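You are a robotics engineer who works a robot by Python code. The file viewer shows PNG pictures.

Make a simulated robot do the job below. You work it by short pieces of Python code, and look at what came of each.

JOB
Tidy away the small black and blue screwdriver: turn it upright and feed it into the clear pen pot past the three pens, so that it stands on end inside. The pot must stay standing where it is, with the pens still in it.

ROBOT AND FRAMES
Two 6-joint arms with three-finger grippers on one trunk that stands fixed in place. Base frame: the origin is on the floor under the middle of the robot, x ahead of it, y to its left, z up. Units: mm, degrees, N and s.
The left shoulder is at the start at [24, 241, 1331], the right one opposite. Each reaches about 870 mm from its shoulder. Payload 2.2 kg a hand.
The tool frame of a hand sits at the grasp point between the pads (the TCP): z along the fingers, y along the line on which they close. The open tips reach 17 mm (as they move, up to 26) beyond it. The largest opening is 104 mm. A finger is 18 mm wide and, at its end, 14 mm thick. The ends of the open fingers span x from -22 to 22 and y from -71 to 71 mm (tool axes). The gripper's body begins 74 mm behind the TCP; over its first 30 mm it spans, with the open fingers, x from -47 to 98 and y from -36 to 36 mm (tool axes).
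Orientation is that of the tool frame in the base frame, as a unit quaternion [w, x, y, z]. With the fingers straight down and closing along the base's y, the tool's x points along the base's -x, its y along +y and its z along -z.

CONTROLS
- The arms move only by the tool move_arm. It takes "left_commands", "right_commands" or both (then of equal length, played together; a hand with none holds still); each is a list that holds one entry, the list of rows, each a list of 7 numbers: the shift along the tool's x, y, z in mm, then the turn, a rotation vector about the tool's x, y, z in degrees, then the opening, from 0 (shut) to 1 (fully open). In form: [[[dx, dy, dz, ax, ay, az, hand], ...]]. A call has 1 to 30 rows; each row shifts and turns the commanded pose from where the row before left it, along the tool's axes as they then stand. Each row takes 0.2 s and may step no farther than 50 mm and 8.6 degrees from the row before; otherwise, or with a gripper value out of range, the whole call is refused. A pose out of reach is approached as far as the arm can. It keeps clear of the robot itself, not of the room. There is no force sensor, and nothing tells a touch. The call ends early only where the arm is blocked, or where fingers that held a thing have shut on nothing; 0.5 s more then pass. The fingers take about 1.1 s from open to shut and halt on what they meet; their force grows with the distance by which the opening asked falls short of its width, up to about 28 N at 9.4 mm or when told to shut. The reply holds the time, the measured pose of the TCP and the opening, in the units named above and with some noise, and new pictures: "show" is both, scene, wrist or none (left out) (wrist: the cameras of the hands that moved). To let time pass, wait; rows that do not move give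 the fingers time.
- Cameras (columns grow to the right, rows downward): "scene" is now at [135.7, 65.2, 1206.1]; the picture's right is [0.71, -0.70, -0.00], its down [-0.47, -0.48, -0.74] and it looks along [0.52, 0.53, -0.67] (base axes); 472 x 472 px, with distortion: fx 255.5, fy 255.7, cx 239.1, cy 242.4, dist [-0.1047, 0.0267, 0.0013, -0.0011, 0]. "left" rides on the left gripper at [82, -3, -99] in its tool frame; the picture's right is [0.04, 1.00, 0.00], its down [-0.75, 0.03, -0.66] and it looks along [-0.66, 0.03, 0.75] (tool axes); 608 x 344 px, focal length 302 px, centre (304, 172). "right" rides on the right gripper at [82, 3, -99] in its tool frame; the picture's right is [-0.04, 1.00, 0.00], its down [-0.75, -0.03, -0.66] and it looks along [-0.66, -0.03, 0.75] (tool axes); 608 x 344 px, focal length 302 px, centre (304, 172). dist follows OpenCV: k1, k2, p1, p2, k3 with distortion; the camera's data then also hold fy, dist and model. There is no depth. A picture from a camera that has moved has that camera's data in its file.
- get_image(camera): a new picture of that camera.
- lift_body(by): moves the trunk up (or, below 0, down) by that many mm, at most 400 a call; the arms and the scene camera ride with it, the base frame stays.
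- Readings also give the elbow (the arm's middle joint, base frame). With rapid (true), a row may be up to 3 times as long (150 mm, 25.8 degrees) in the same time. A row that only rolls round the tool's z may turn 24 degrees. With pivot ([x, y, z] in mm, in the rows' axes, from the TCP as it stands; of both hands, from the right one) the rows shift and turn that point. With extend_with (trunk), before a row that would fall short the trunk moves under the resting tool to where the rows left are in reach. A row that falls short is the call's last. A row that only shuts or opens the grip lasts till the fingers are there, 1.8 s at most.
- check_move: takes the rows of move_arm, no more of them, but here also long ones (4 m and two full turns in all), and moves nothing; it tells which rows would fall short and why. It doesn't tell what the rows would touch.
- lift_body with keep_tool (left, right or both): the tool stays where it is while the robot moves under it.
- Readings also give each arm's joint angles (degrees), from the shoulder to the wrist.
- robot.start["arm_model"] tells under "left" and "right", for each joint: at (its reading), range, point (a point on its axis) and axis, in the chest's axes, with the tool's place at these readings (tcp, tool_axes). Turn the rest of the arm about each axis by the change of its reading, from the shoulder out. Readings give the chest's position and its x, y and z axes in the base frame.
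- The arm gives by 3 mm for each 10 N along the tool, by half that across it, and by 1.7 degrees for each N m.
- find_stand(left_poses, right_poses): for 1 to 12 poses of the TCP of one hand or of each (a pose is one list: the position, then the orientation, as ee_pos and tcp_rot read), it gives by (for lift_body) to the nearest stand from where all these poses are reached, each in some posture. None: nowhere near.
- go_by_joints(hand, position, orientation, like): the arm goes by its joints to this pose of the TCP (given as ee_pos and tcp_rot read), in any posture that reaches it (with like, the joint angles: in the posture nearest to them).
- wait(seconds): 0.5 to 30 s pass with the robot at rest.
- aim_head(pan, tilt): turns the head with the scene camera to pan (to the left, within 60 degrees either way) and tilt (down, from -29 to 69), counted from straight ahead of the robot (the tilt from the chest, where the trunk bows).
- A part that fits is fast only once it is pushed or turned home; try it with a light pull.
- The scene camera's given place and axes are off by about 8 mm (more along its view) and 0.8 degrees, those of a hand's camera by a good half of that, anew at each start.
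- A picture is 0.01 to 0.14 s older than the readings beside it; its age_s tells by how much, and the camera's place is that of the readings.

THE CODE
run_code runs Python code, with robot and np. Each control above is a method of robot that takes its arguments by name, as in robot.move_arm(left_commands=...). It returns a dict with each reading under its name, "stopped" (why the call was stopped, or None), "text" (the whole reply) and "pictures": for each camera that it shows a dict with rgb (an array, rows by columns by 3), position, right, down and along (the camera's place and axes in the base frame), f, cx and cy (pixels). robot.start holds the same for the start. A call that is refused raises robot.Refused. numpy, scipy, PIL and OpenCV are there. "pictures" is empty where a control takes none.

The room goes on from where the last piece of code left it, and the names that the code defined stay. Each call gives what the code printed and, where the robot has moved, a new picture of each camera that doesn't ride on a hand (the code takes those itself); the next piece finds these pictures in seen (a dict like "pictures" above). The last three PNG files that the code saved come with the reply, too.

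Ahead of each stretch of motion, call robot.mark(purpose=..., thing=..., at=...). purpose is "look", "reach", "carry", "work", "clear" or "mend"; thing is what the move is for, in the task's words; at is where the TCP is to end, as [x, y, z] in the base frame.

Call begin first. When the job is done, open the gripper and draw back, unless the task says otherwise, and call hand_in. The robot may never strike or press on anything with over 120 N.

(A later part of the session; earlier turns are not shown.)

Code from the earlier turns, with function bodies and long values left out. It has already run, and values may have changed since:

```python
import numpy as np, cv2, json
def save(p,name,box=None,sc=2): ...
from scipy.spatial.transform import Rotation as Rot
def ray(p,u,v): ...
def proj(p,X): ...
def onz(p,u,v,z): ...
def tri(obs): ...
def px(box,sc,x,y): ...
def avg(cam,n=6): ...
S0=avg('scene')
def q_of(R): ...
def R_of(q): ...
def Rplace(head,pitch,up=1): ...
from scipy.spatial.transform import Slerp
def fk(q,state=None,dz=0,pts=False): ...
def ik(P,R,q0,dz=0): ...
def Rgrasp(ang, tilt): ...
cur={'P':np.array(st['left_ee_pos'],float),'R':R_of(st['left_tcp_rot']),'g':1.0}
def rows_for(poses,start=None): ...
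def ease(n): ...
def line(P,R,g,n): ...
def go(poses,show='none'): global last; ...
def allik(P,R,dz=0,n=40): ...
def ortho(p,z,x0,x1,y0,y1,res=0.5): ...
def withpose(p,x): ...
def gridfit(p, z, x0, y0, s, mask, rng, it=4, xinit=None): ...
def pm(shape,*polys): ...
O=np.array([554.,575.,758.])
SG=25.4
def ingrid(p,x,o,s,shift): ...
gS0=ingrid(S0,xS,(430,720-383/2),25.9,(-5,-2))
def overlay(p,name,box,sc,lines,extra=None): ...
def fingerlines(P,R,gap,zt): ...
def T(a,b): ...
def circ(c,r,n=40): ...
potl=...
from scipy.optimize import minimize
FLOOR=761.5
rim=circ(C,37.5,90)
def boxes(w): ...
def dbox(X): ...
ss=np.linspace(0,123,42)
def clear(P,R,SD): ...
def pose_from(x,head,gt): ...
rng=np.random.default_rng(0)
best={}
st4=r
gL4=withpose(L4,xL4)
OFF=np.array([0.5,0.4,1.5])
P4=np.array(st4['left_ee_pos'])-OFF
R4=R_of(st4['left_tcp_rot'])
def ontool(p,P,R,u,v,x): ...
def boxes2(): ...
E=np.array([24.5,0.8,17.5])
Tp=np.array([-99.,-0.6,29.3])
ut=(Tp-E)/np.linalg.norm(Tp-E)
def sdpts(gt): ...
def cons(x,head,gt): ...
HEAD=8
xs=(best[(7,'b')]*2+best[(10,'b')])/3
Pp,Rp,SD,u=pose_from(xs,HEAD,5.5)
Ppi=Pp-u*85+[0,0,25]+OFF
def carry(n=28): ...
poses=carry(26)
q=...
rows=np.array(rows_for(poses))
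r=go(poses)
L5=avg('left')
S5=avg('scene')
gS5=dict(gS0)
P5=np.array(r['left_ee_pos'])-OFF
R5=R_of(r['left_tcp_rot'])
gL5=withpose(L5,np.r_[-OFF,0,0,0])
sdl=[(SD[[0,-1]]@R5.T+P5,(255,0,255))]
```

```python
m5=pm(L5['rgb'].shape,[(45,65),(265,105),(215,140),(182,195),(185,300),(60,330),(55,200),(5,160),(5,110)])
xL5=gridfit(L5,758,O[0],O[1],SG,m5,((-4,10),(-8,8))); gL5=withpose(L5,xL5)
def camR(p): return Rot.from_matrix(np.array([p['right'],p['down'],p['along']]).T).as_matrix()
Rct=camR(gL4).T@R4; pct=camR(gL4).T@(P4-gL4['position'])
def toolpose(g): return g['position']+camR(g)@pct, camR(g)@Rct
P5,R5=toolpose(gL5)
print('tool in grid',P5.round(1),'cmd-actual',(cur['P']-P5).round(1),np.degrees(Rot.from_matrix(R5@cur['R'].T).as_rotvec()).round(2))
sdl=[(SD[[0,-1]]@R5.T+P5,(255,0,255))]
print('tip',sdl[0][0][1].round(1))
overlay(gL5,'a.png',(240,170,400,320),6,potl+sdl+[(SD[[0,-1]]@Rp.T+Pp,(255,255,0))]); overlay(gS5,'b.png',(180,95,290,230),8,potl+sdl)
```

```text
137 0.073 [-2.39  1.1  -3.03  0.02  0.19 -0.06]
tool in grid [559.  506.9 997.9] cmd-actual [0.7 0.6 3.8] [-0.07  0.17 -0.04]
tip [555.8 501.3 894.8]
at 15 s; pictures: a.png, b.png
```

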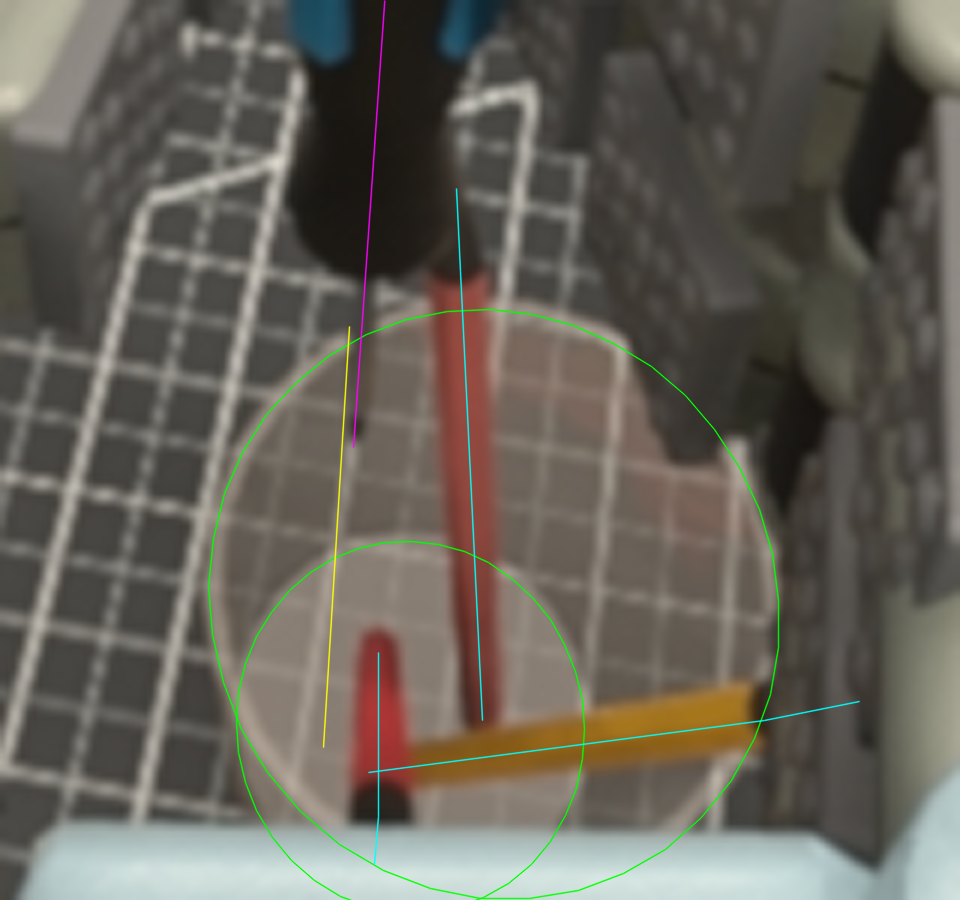

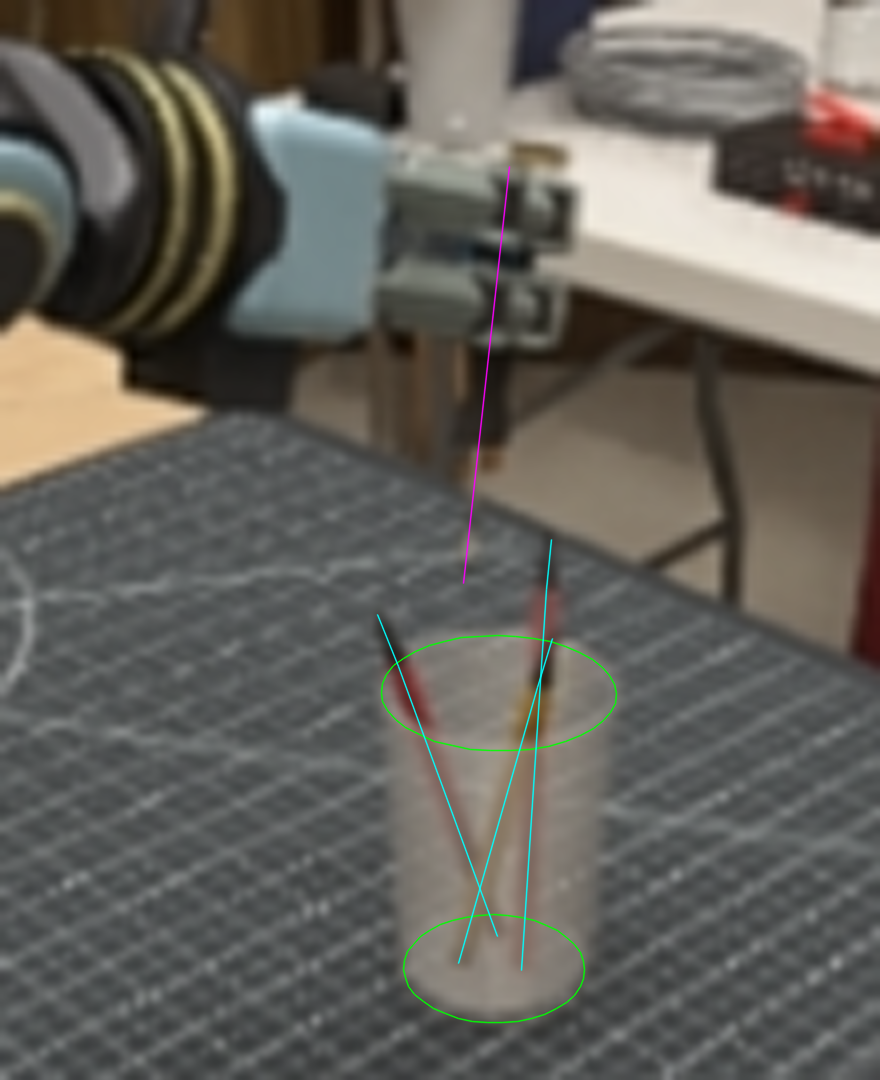

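```python
CO=cur['P']-P5
A=cur['P'].copy();B=Pp+CO-u*80;D=Pp+CO-u*25
poses=[((1-k)**2*A+2*k*(1-k)*B+k*k*D,Rp,0.0) for k in ease(9)]
print(np.min([clear(P-CO,R,SD) for P,R,g in poses],0))
robot.mark(purpose='carry',thing='small black and blue screwdriver',at=[float(v) for v in Pp+CO])
r=go(poses)
def look(name=''):
    global gL,gS,Pn,Rn
    L=avg('left');S=avg('scene'); gS=dict(gS0);gS['rgb']=S['rgb']
    m=pm(L['rgb'].shape,[(5,100),(225,135),(182,195),(185,320),(5,330)])
    x=gridfit(L,758,O[0],O[1],SG,m,((-4,10),(-8,8)),xinit=xL5); gL=withpose(L,x)
    Pn,Rn=toolpose(gL)
    print('tool in grid',Pn.round(1),'cmd-actual',(cur['P']-Pn).round(1),np.degrees(Rot.from_matrix(Rn@cur['R'].T).as_rotvec()).round(2),'clear',clear(Pn,Rn,SD).round(1))
    sdl=[(SD[[0,-1]]@Rn.T+Pn,(255,0,255))];print('tip',sdl[0][0][1].round(1))
    overlay(gL,'a.png',(170,70,450,330),4,potl); overlay(gS,'b.png',(190,120,285,230),9,potl[:2])
look()
```

```text
[12.53813597 23.79466137  2.83227603  5.6926481 ]
stopped None t 17.8 pos [547.2, 501.8, 919.7] aim [546.9 503.1 920.6] rot err [-0.02  0.1  -0.06] gap 19.3 q [-2.7, 36.0, 0.0, 85.7, 12.8, -12.7, -152.1] chest [4.5, 0.7, 1330.0]
94 0.098 [-3.2  -0.22 -3.66  0.07  0.06 -0.13]
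tool in grid [544.2 501.9 917.3] cmd-actual [2.7 1.2 3.3] [-0.04  0.03 -0.07] clear [12.3 25.4  1.9  7.3]
tip [541.1 496.4 814.3]
at 18 s; pictures: scene, a.png, b.png
```

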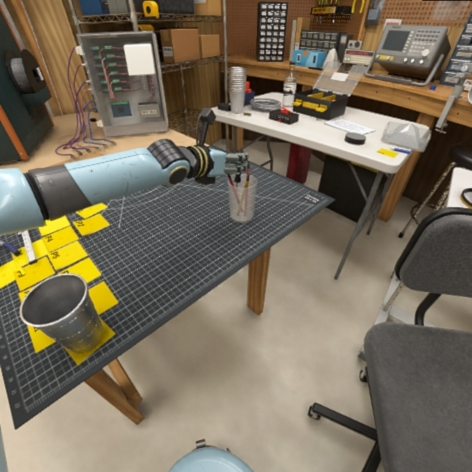

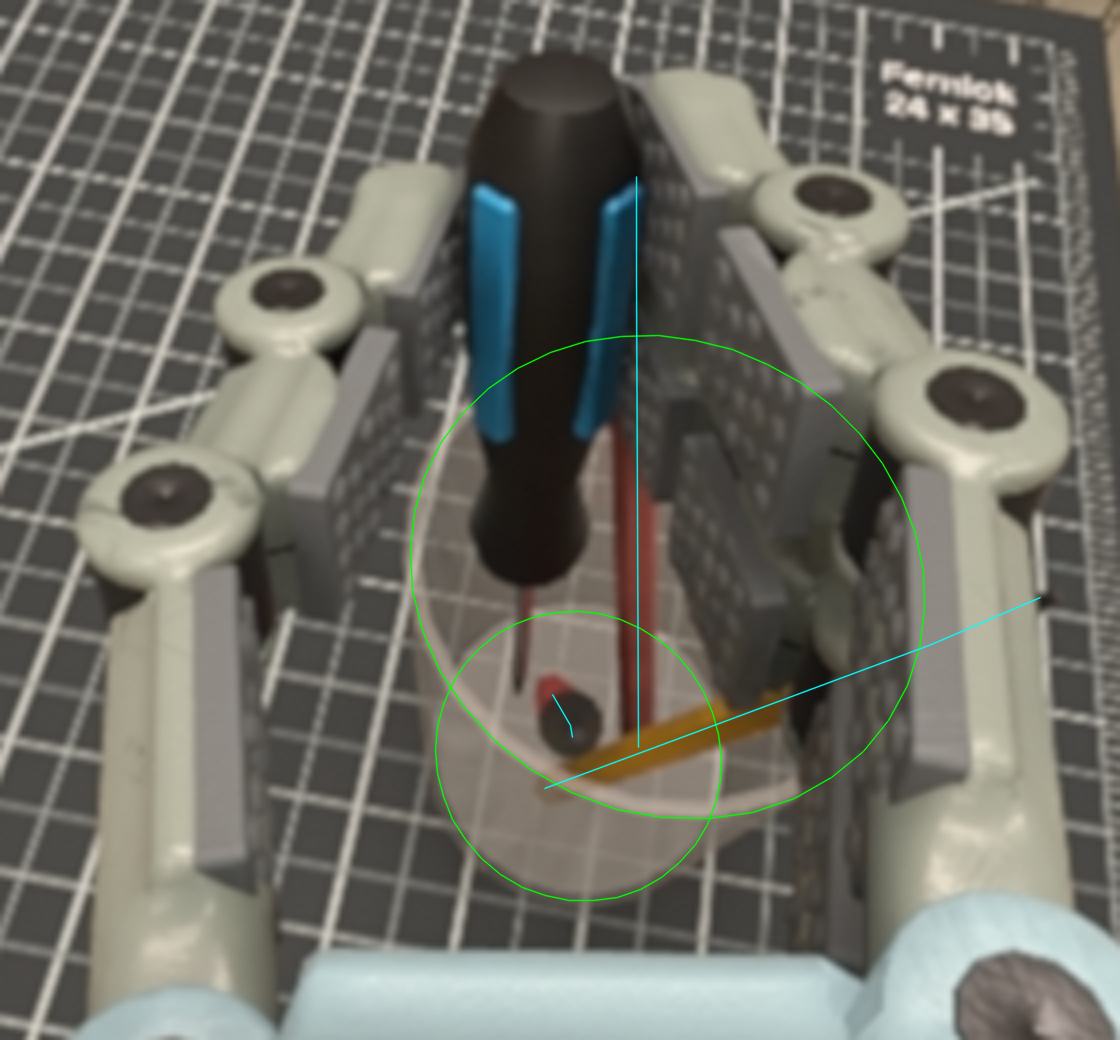

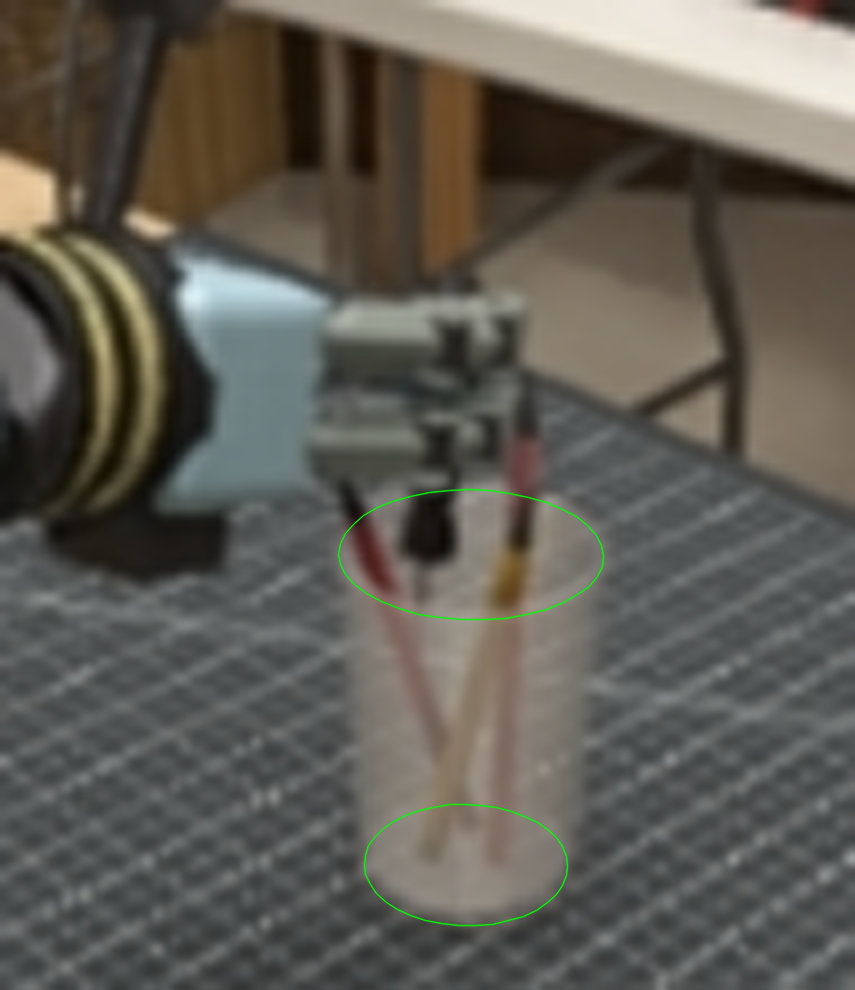

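```python
CO=cur['P']-Pn
r=go(line(Pp+CO+[0,0,-0.5],Rp,0.0,5))
look()
```

```text
stopped None t 19.2 pos [543.1, 501.7, 895.7] aim [543.4 501.8 895.3] rot err [-0.12  0.18 -0.13] gap 19.3 q [-2.3, 33.7, 0.0, 81.5, 15.3, -9.0, -157.1] chest [4.4, 0.5, 1330.0]
82 0.085 [-3.62  0.86 -2.65 -0.02 -0.03 -0.2 ]
tool in grid [540.1 501.4 892. ] cmd-actual [3.3 0.4 3.3] [-0.15 -0.04 -0.09] clear [4.1 4.8 2.6 2.8]
tip [537.2 495.7 789. ]
at 19 s; pictures: scene, a.png, b.png
```

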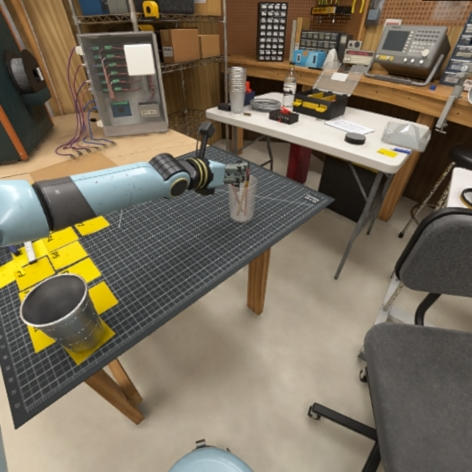

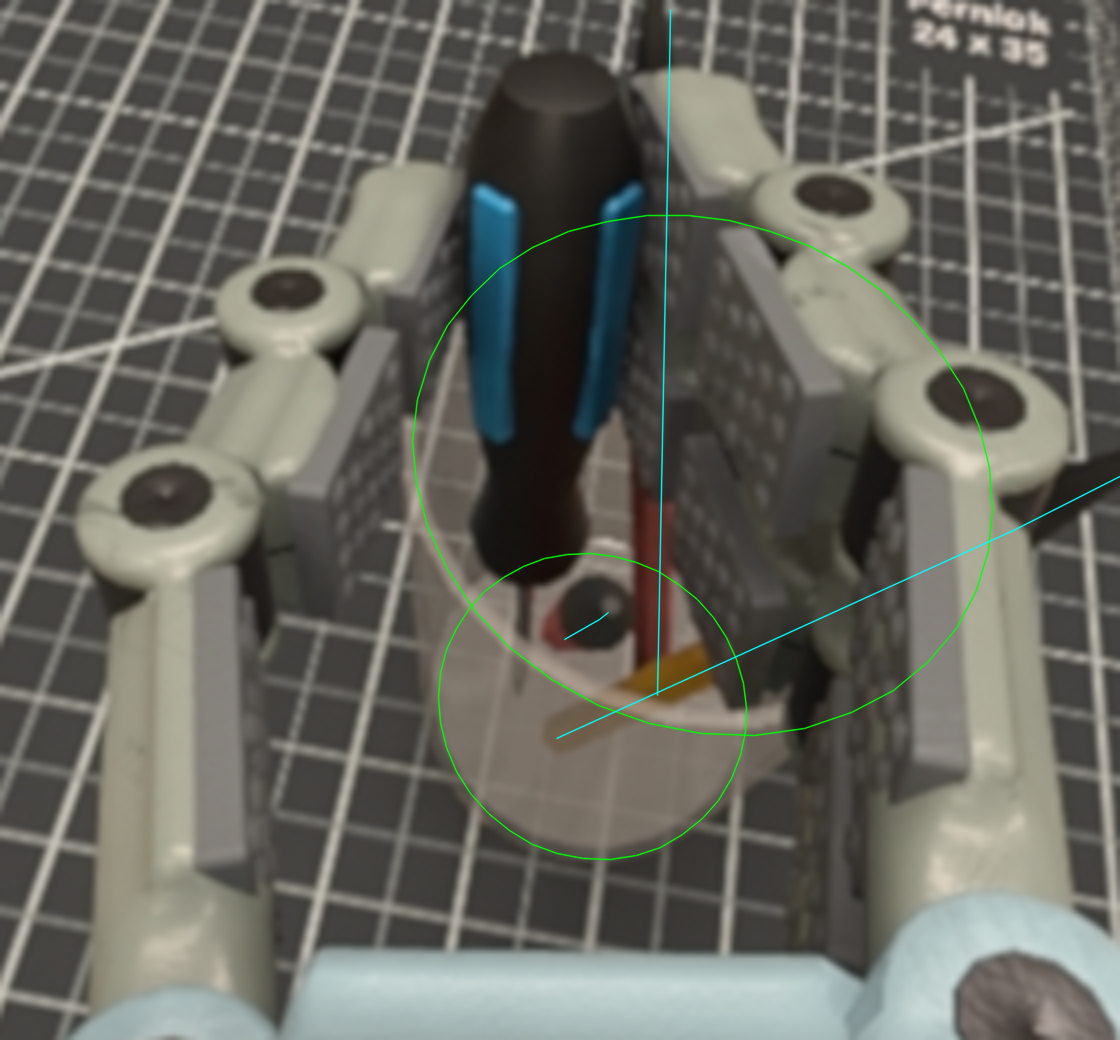

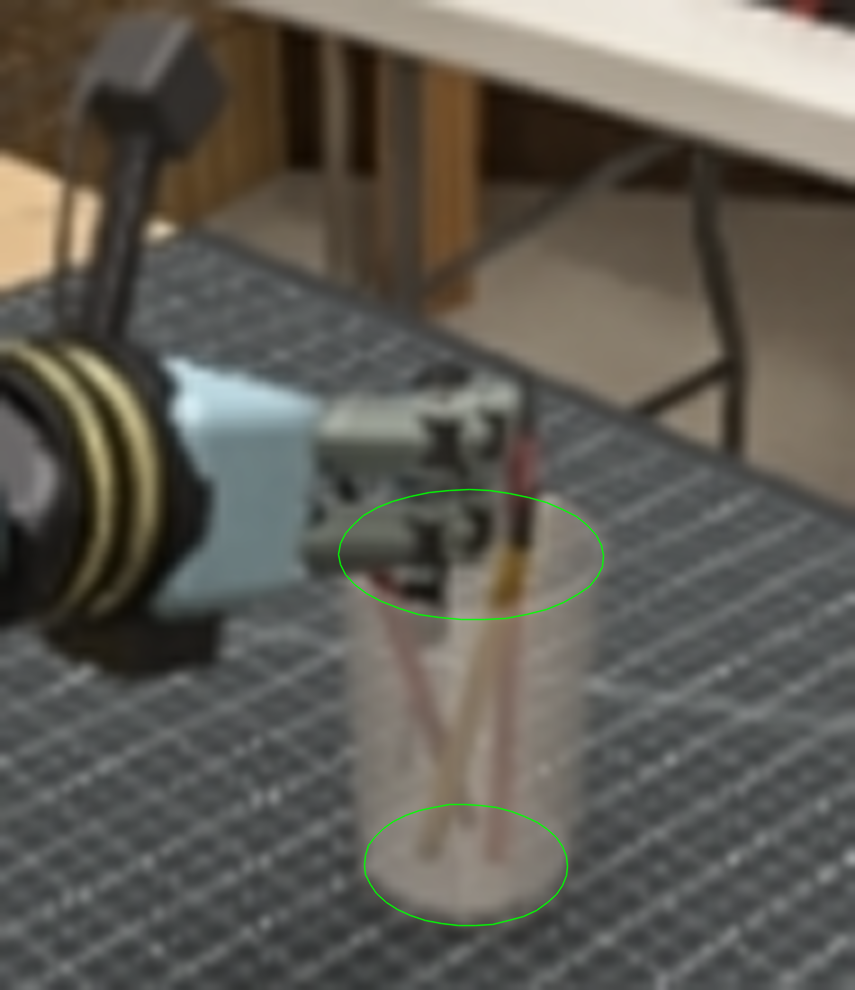

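```python
robot.mark(purpose='clear',thing='small black and blue screwdriver',at=[465,490,1010])
r=go([(cur['P'],cur['R'],0.26)]*2)
look()
```

```text
stopped None t 20.0 pos [543.6, 502.1, 896.2] aim [543.4 501.8 895.3] rot err [-0.09  0.19  0.03] gap 27.4 q [-2.2, 33.8, 0.0, 81.5, 15.7, -9.1, -157.3] chest [4.4, 0.7, 1330.0]
81 0.085 [-3.7   0.88 -2.61 -0.01 -0.03 -0.2 ]
tool in grid [540.5 501.8 892.5] cmd-actual [2.9 0.  2.8] [-0.17 -0.02 -0.11] clear [4.1 5.3 3.2 2.8]
tip [537.5 496.1 789.5]
at 20 s; pictures: scene, a.png, b.png
```

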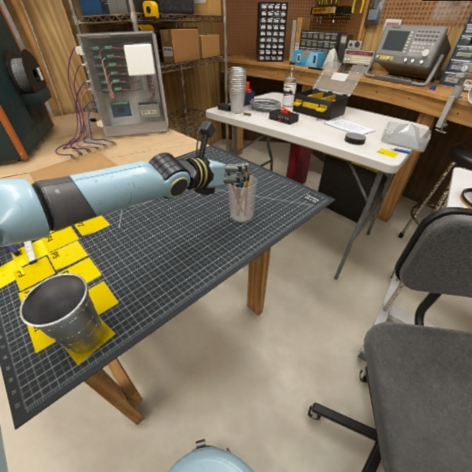

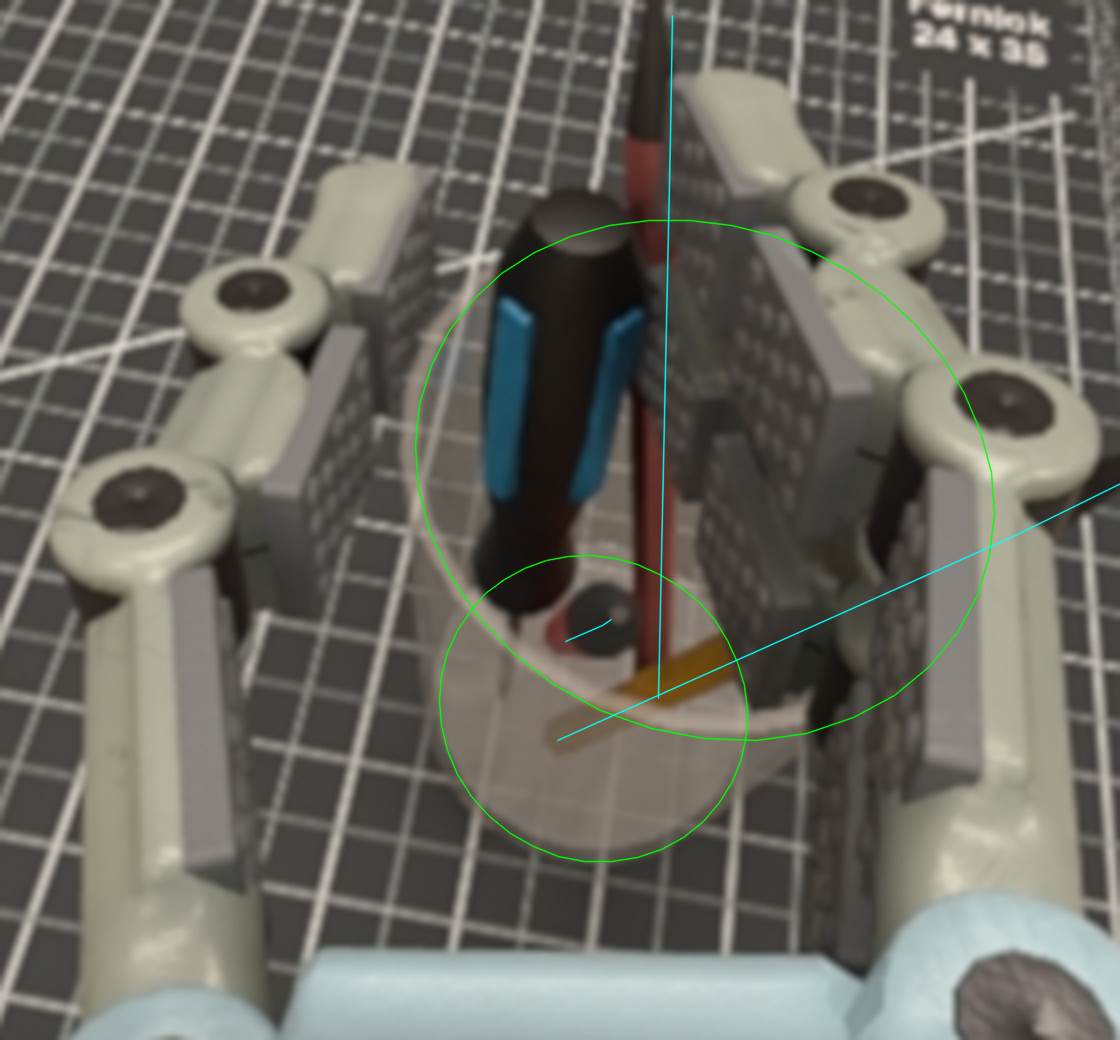

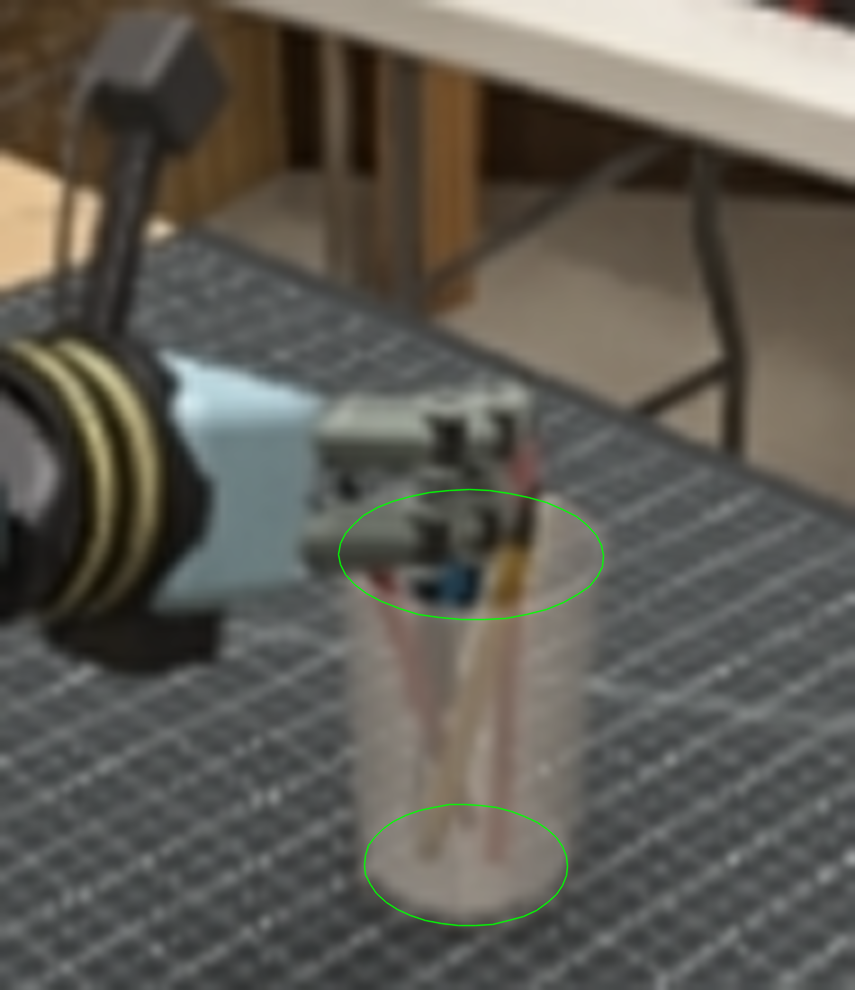

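```python
A=cur['P'].copy();B=A+[4,2,85];Cc=A+[-10,0,115];D=np.array([465,490,1010.])
poses=[]
for k in ease(12):
    P=(1-k)**3*A+3*k*(1-k)**2*B+3*k*k*(1-k)*Cc+k**3*D
    poses.append((P,cur['R'],0.26 if P[2]<A[2]+85 else 1.0))
print([(P.round(0).tolist(),g,clear(P-CO,R,SD)[:2].round(0).tolist()) for P,R,g in poses])
print(robot.check_move(left_commands=[rows_for(poses)])['text'])
r=go(poses)
L=avg('left');S=avg('scene');gS=dict(gS0);gS['rgb']=S['rgb']
gL=withpose(L,xL5)
overlay(gL,'a.png',(220,110,420,300),5,potl[:2]); overlay(gS,'b.png',(205,150,280,230),12,potl[:2])
```

```text
[([544.0, 502.0, 900.0], 0.26, [6.0, 9.0]), ([544.0, 502.0, 912.0], 0.26, [9.0, 21.0]), ([544.0, 502.0, 929.0], 0.26, [15.0, 34.0]), ([542.0, 502.0, 949.0], 0.26, [28.0, 52.0]), ([539.0, 502.0, 968.0], 0.26, [43.0, 70.0]), ([531.0, 501.0, 985.0], 1.0, [57.0, 87.0]), ([520.0, 499.0, 997.0], 1.0, [65.0, 97.0]), ([507.0, 497.0, 1004.0], 1.0, [69.0, 103.0]), ([492.0, 495.0, 1008.0], 1.0, [72.0, 106.0]), ([478.0, 492.0, 1010.0], 1.0, [75.0, 109.0]), ([468.0, 491.0, 1010.0], 1.0, [78.0, 111.0]), ([465.0, 490.0, 1010.0], 1.0, [80.0, 112.0])]
every row is in reach
stopped None t 22.7 pos [465.4, 489.5, 1010.5] aim [ 465.  490. 1010.] rot err [0.07 0.2  0.01] gap 104.2 q [-27.7, 64.4, 0.0, 113.6, -25.4, -28.8, -86.4] chest [4.3, 0.6, 1330.0]
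at 23 s; pictures: scene, a.png, b.png
```

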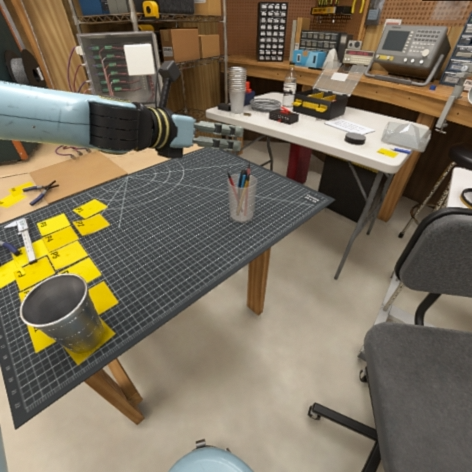

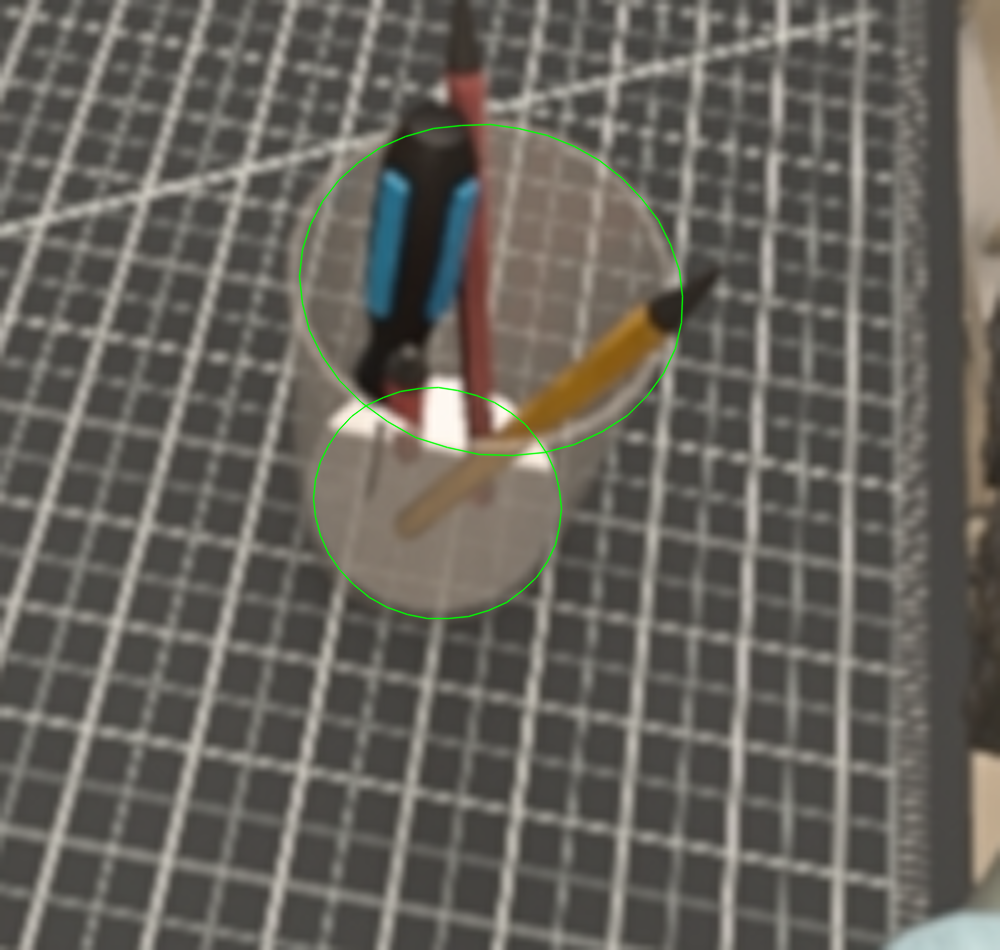

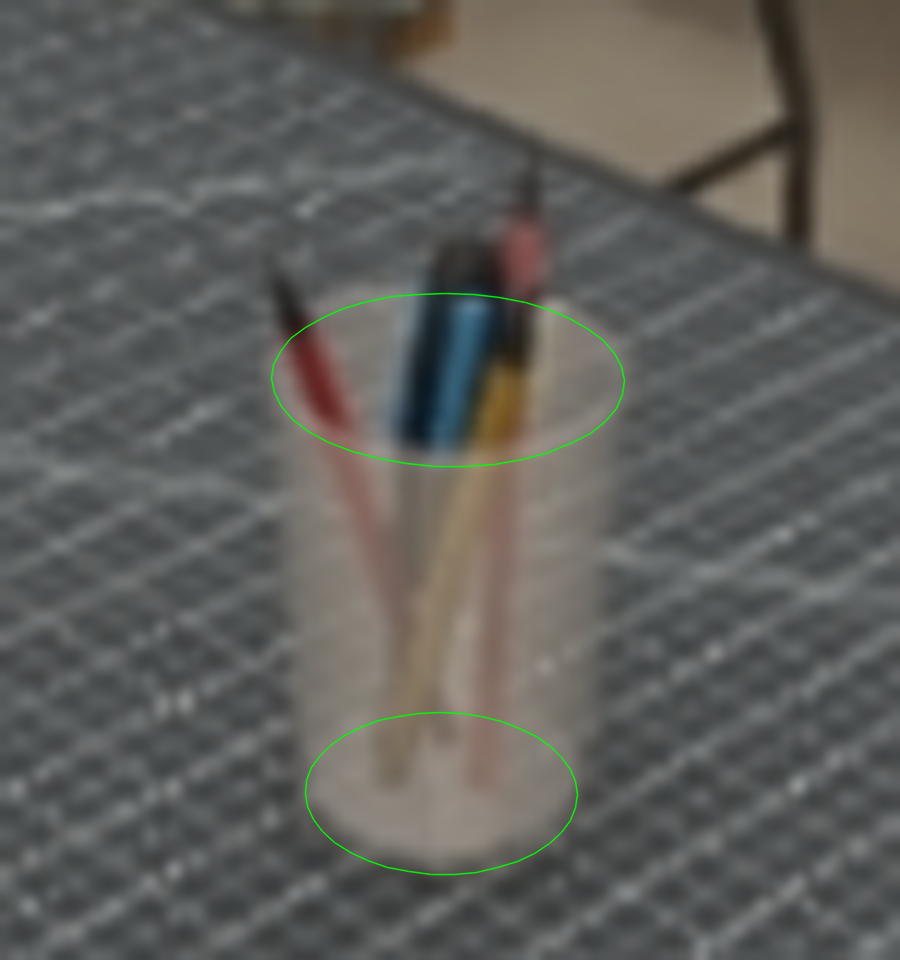

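```python
m=pm(L['rgb'].shape,[(150,60),(380,80),(390,290),(200,290),(190,120)]); cv2.rectangle(m,(265,95),(375,245),0,-1)
x=gridfit(L,758,O[0],O[1],SG,m,((-6,10),(-8,8)),xinit=xL5); gL=withpose(L,x)
top,e=tri([(gL,*px((220,110),5,437,122)),(gS,*px((205,150),12,467,255))]); tip=onz(gL,*px((220,110),5,370,499),FLOOR)
d=top-tip;print(top,e,tip,'length',np.linalg.norm(d),'lean',np.degrees(np.arccos(d[2]/np.linalg.norm(d))))
save(np.hstack([S0['rgb'],S['rgb'],np.clip(np.abs(S0['rgb'].astype(int)-S['rgb'])*4,0,255).astype(np.uint8)]),'d.png',sc=1)
```

```text
179 0.075 [-1.42 -0.43 -3.04  0.18  0.19 -0.08]
[573.  495.1 882.7] [1.4, 1.4] [545.99348613 495.61546277 761.5       ] length 124.17349754711464 lean 12.563985936559538
at 23 s; pictures: d.png
```

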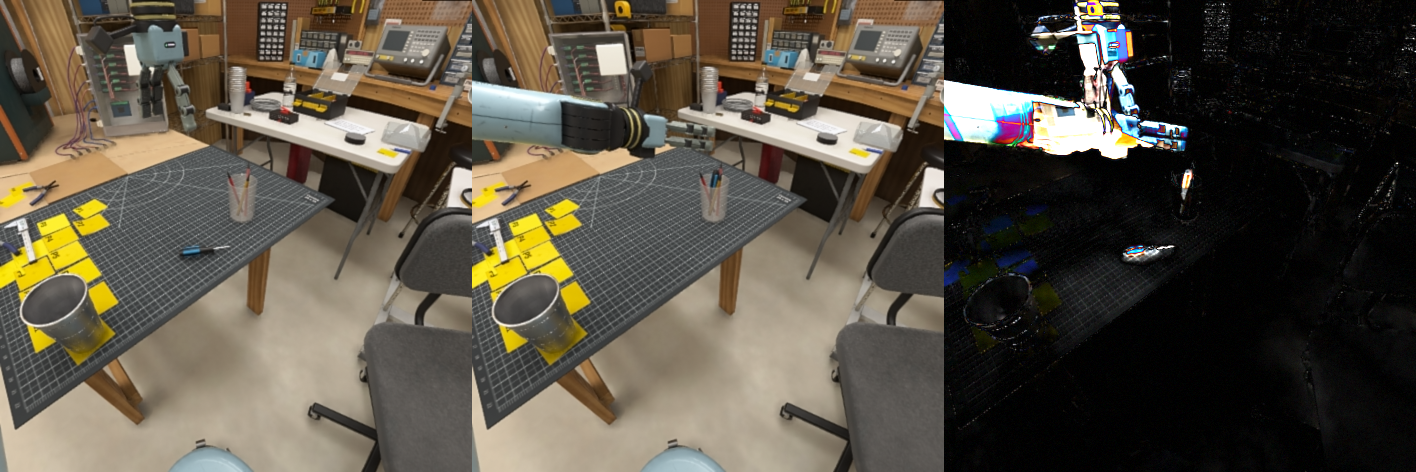

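Request:
hand_in()

```text
Handed in.
```

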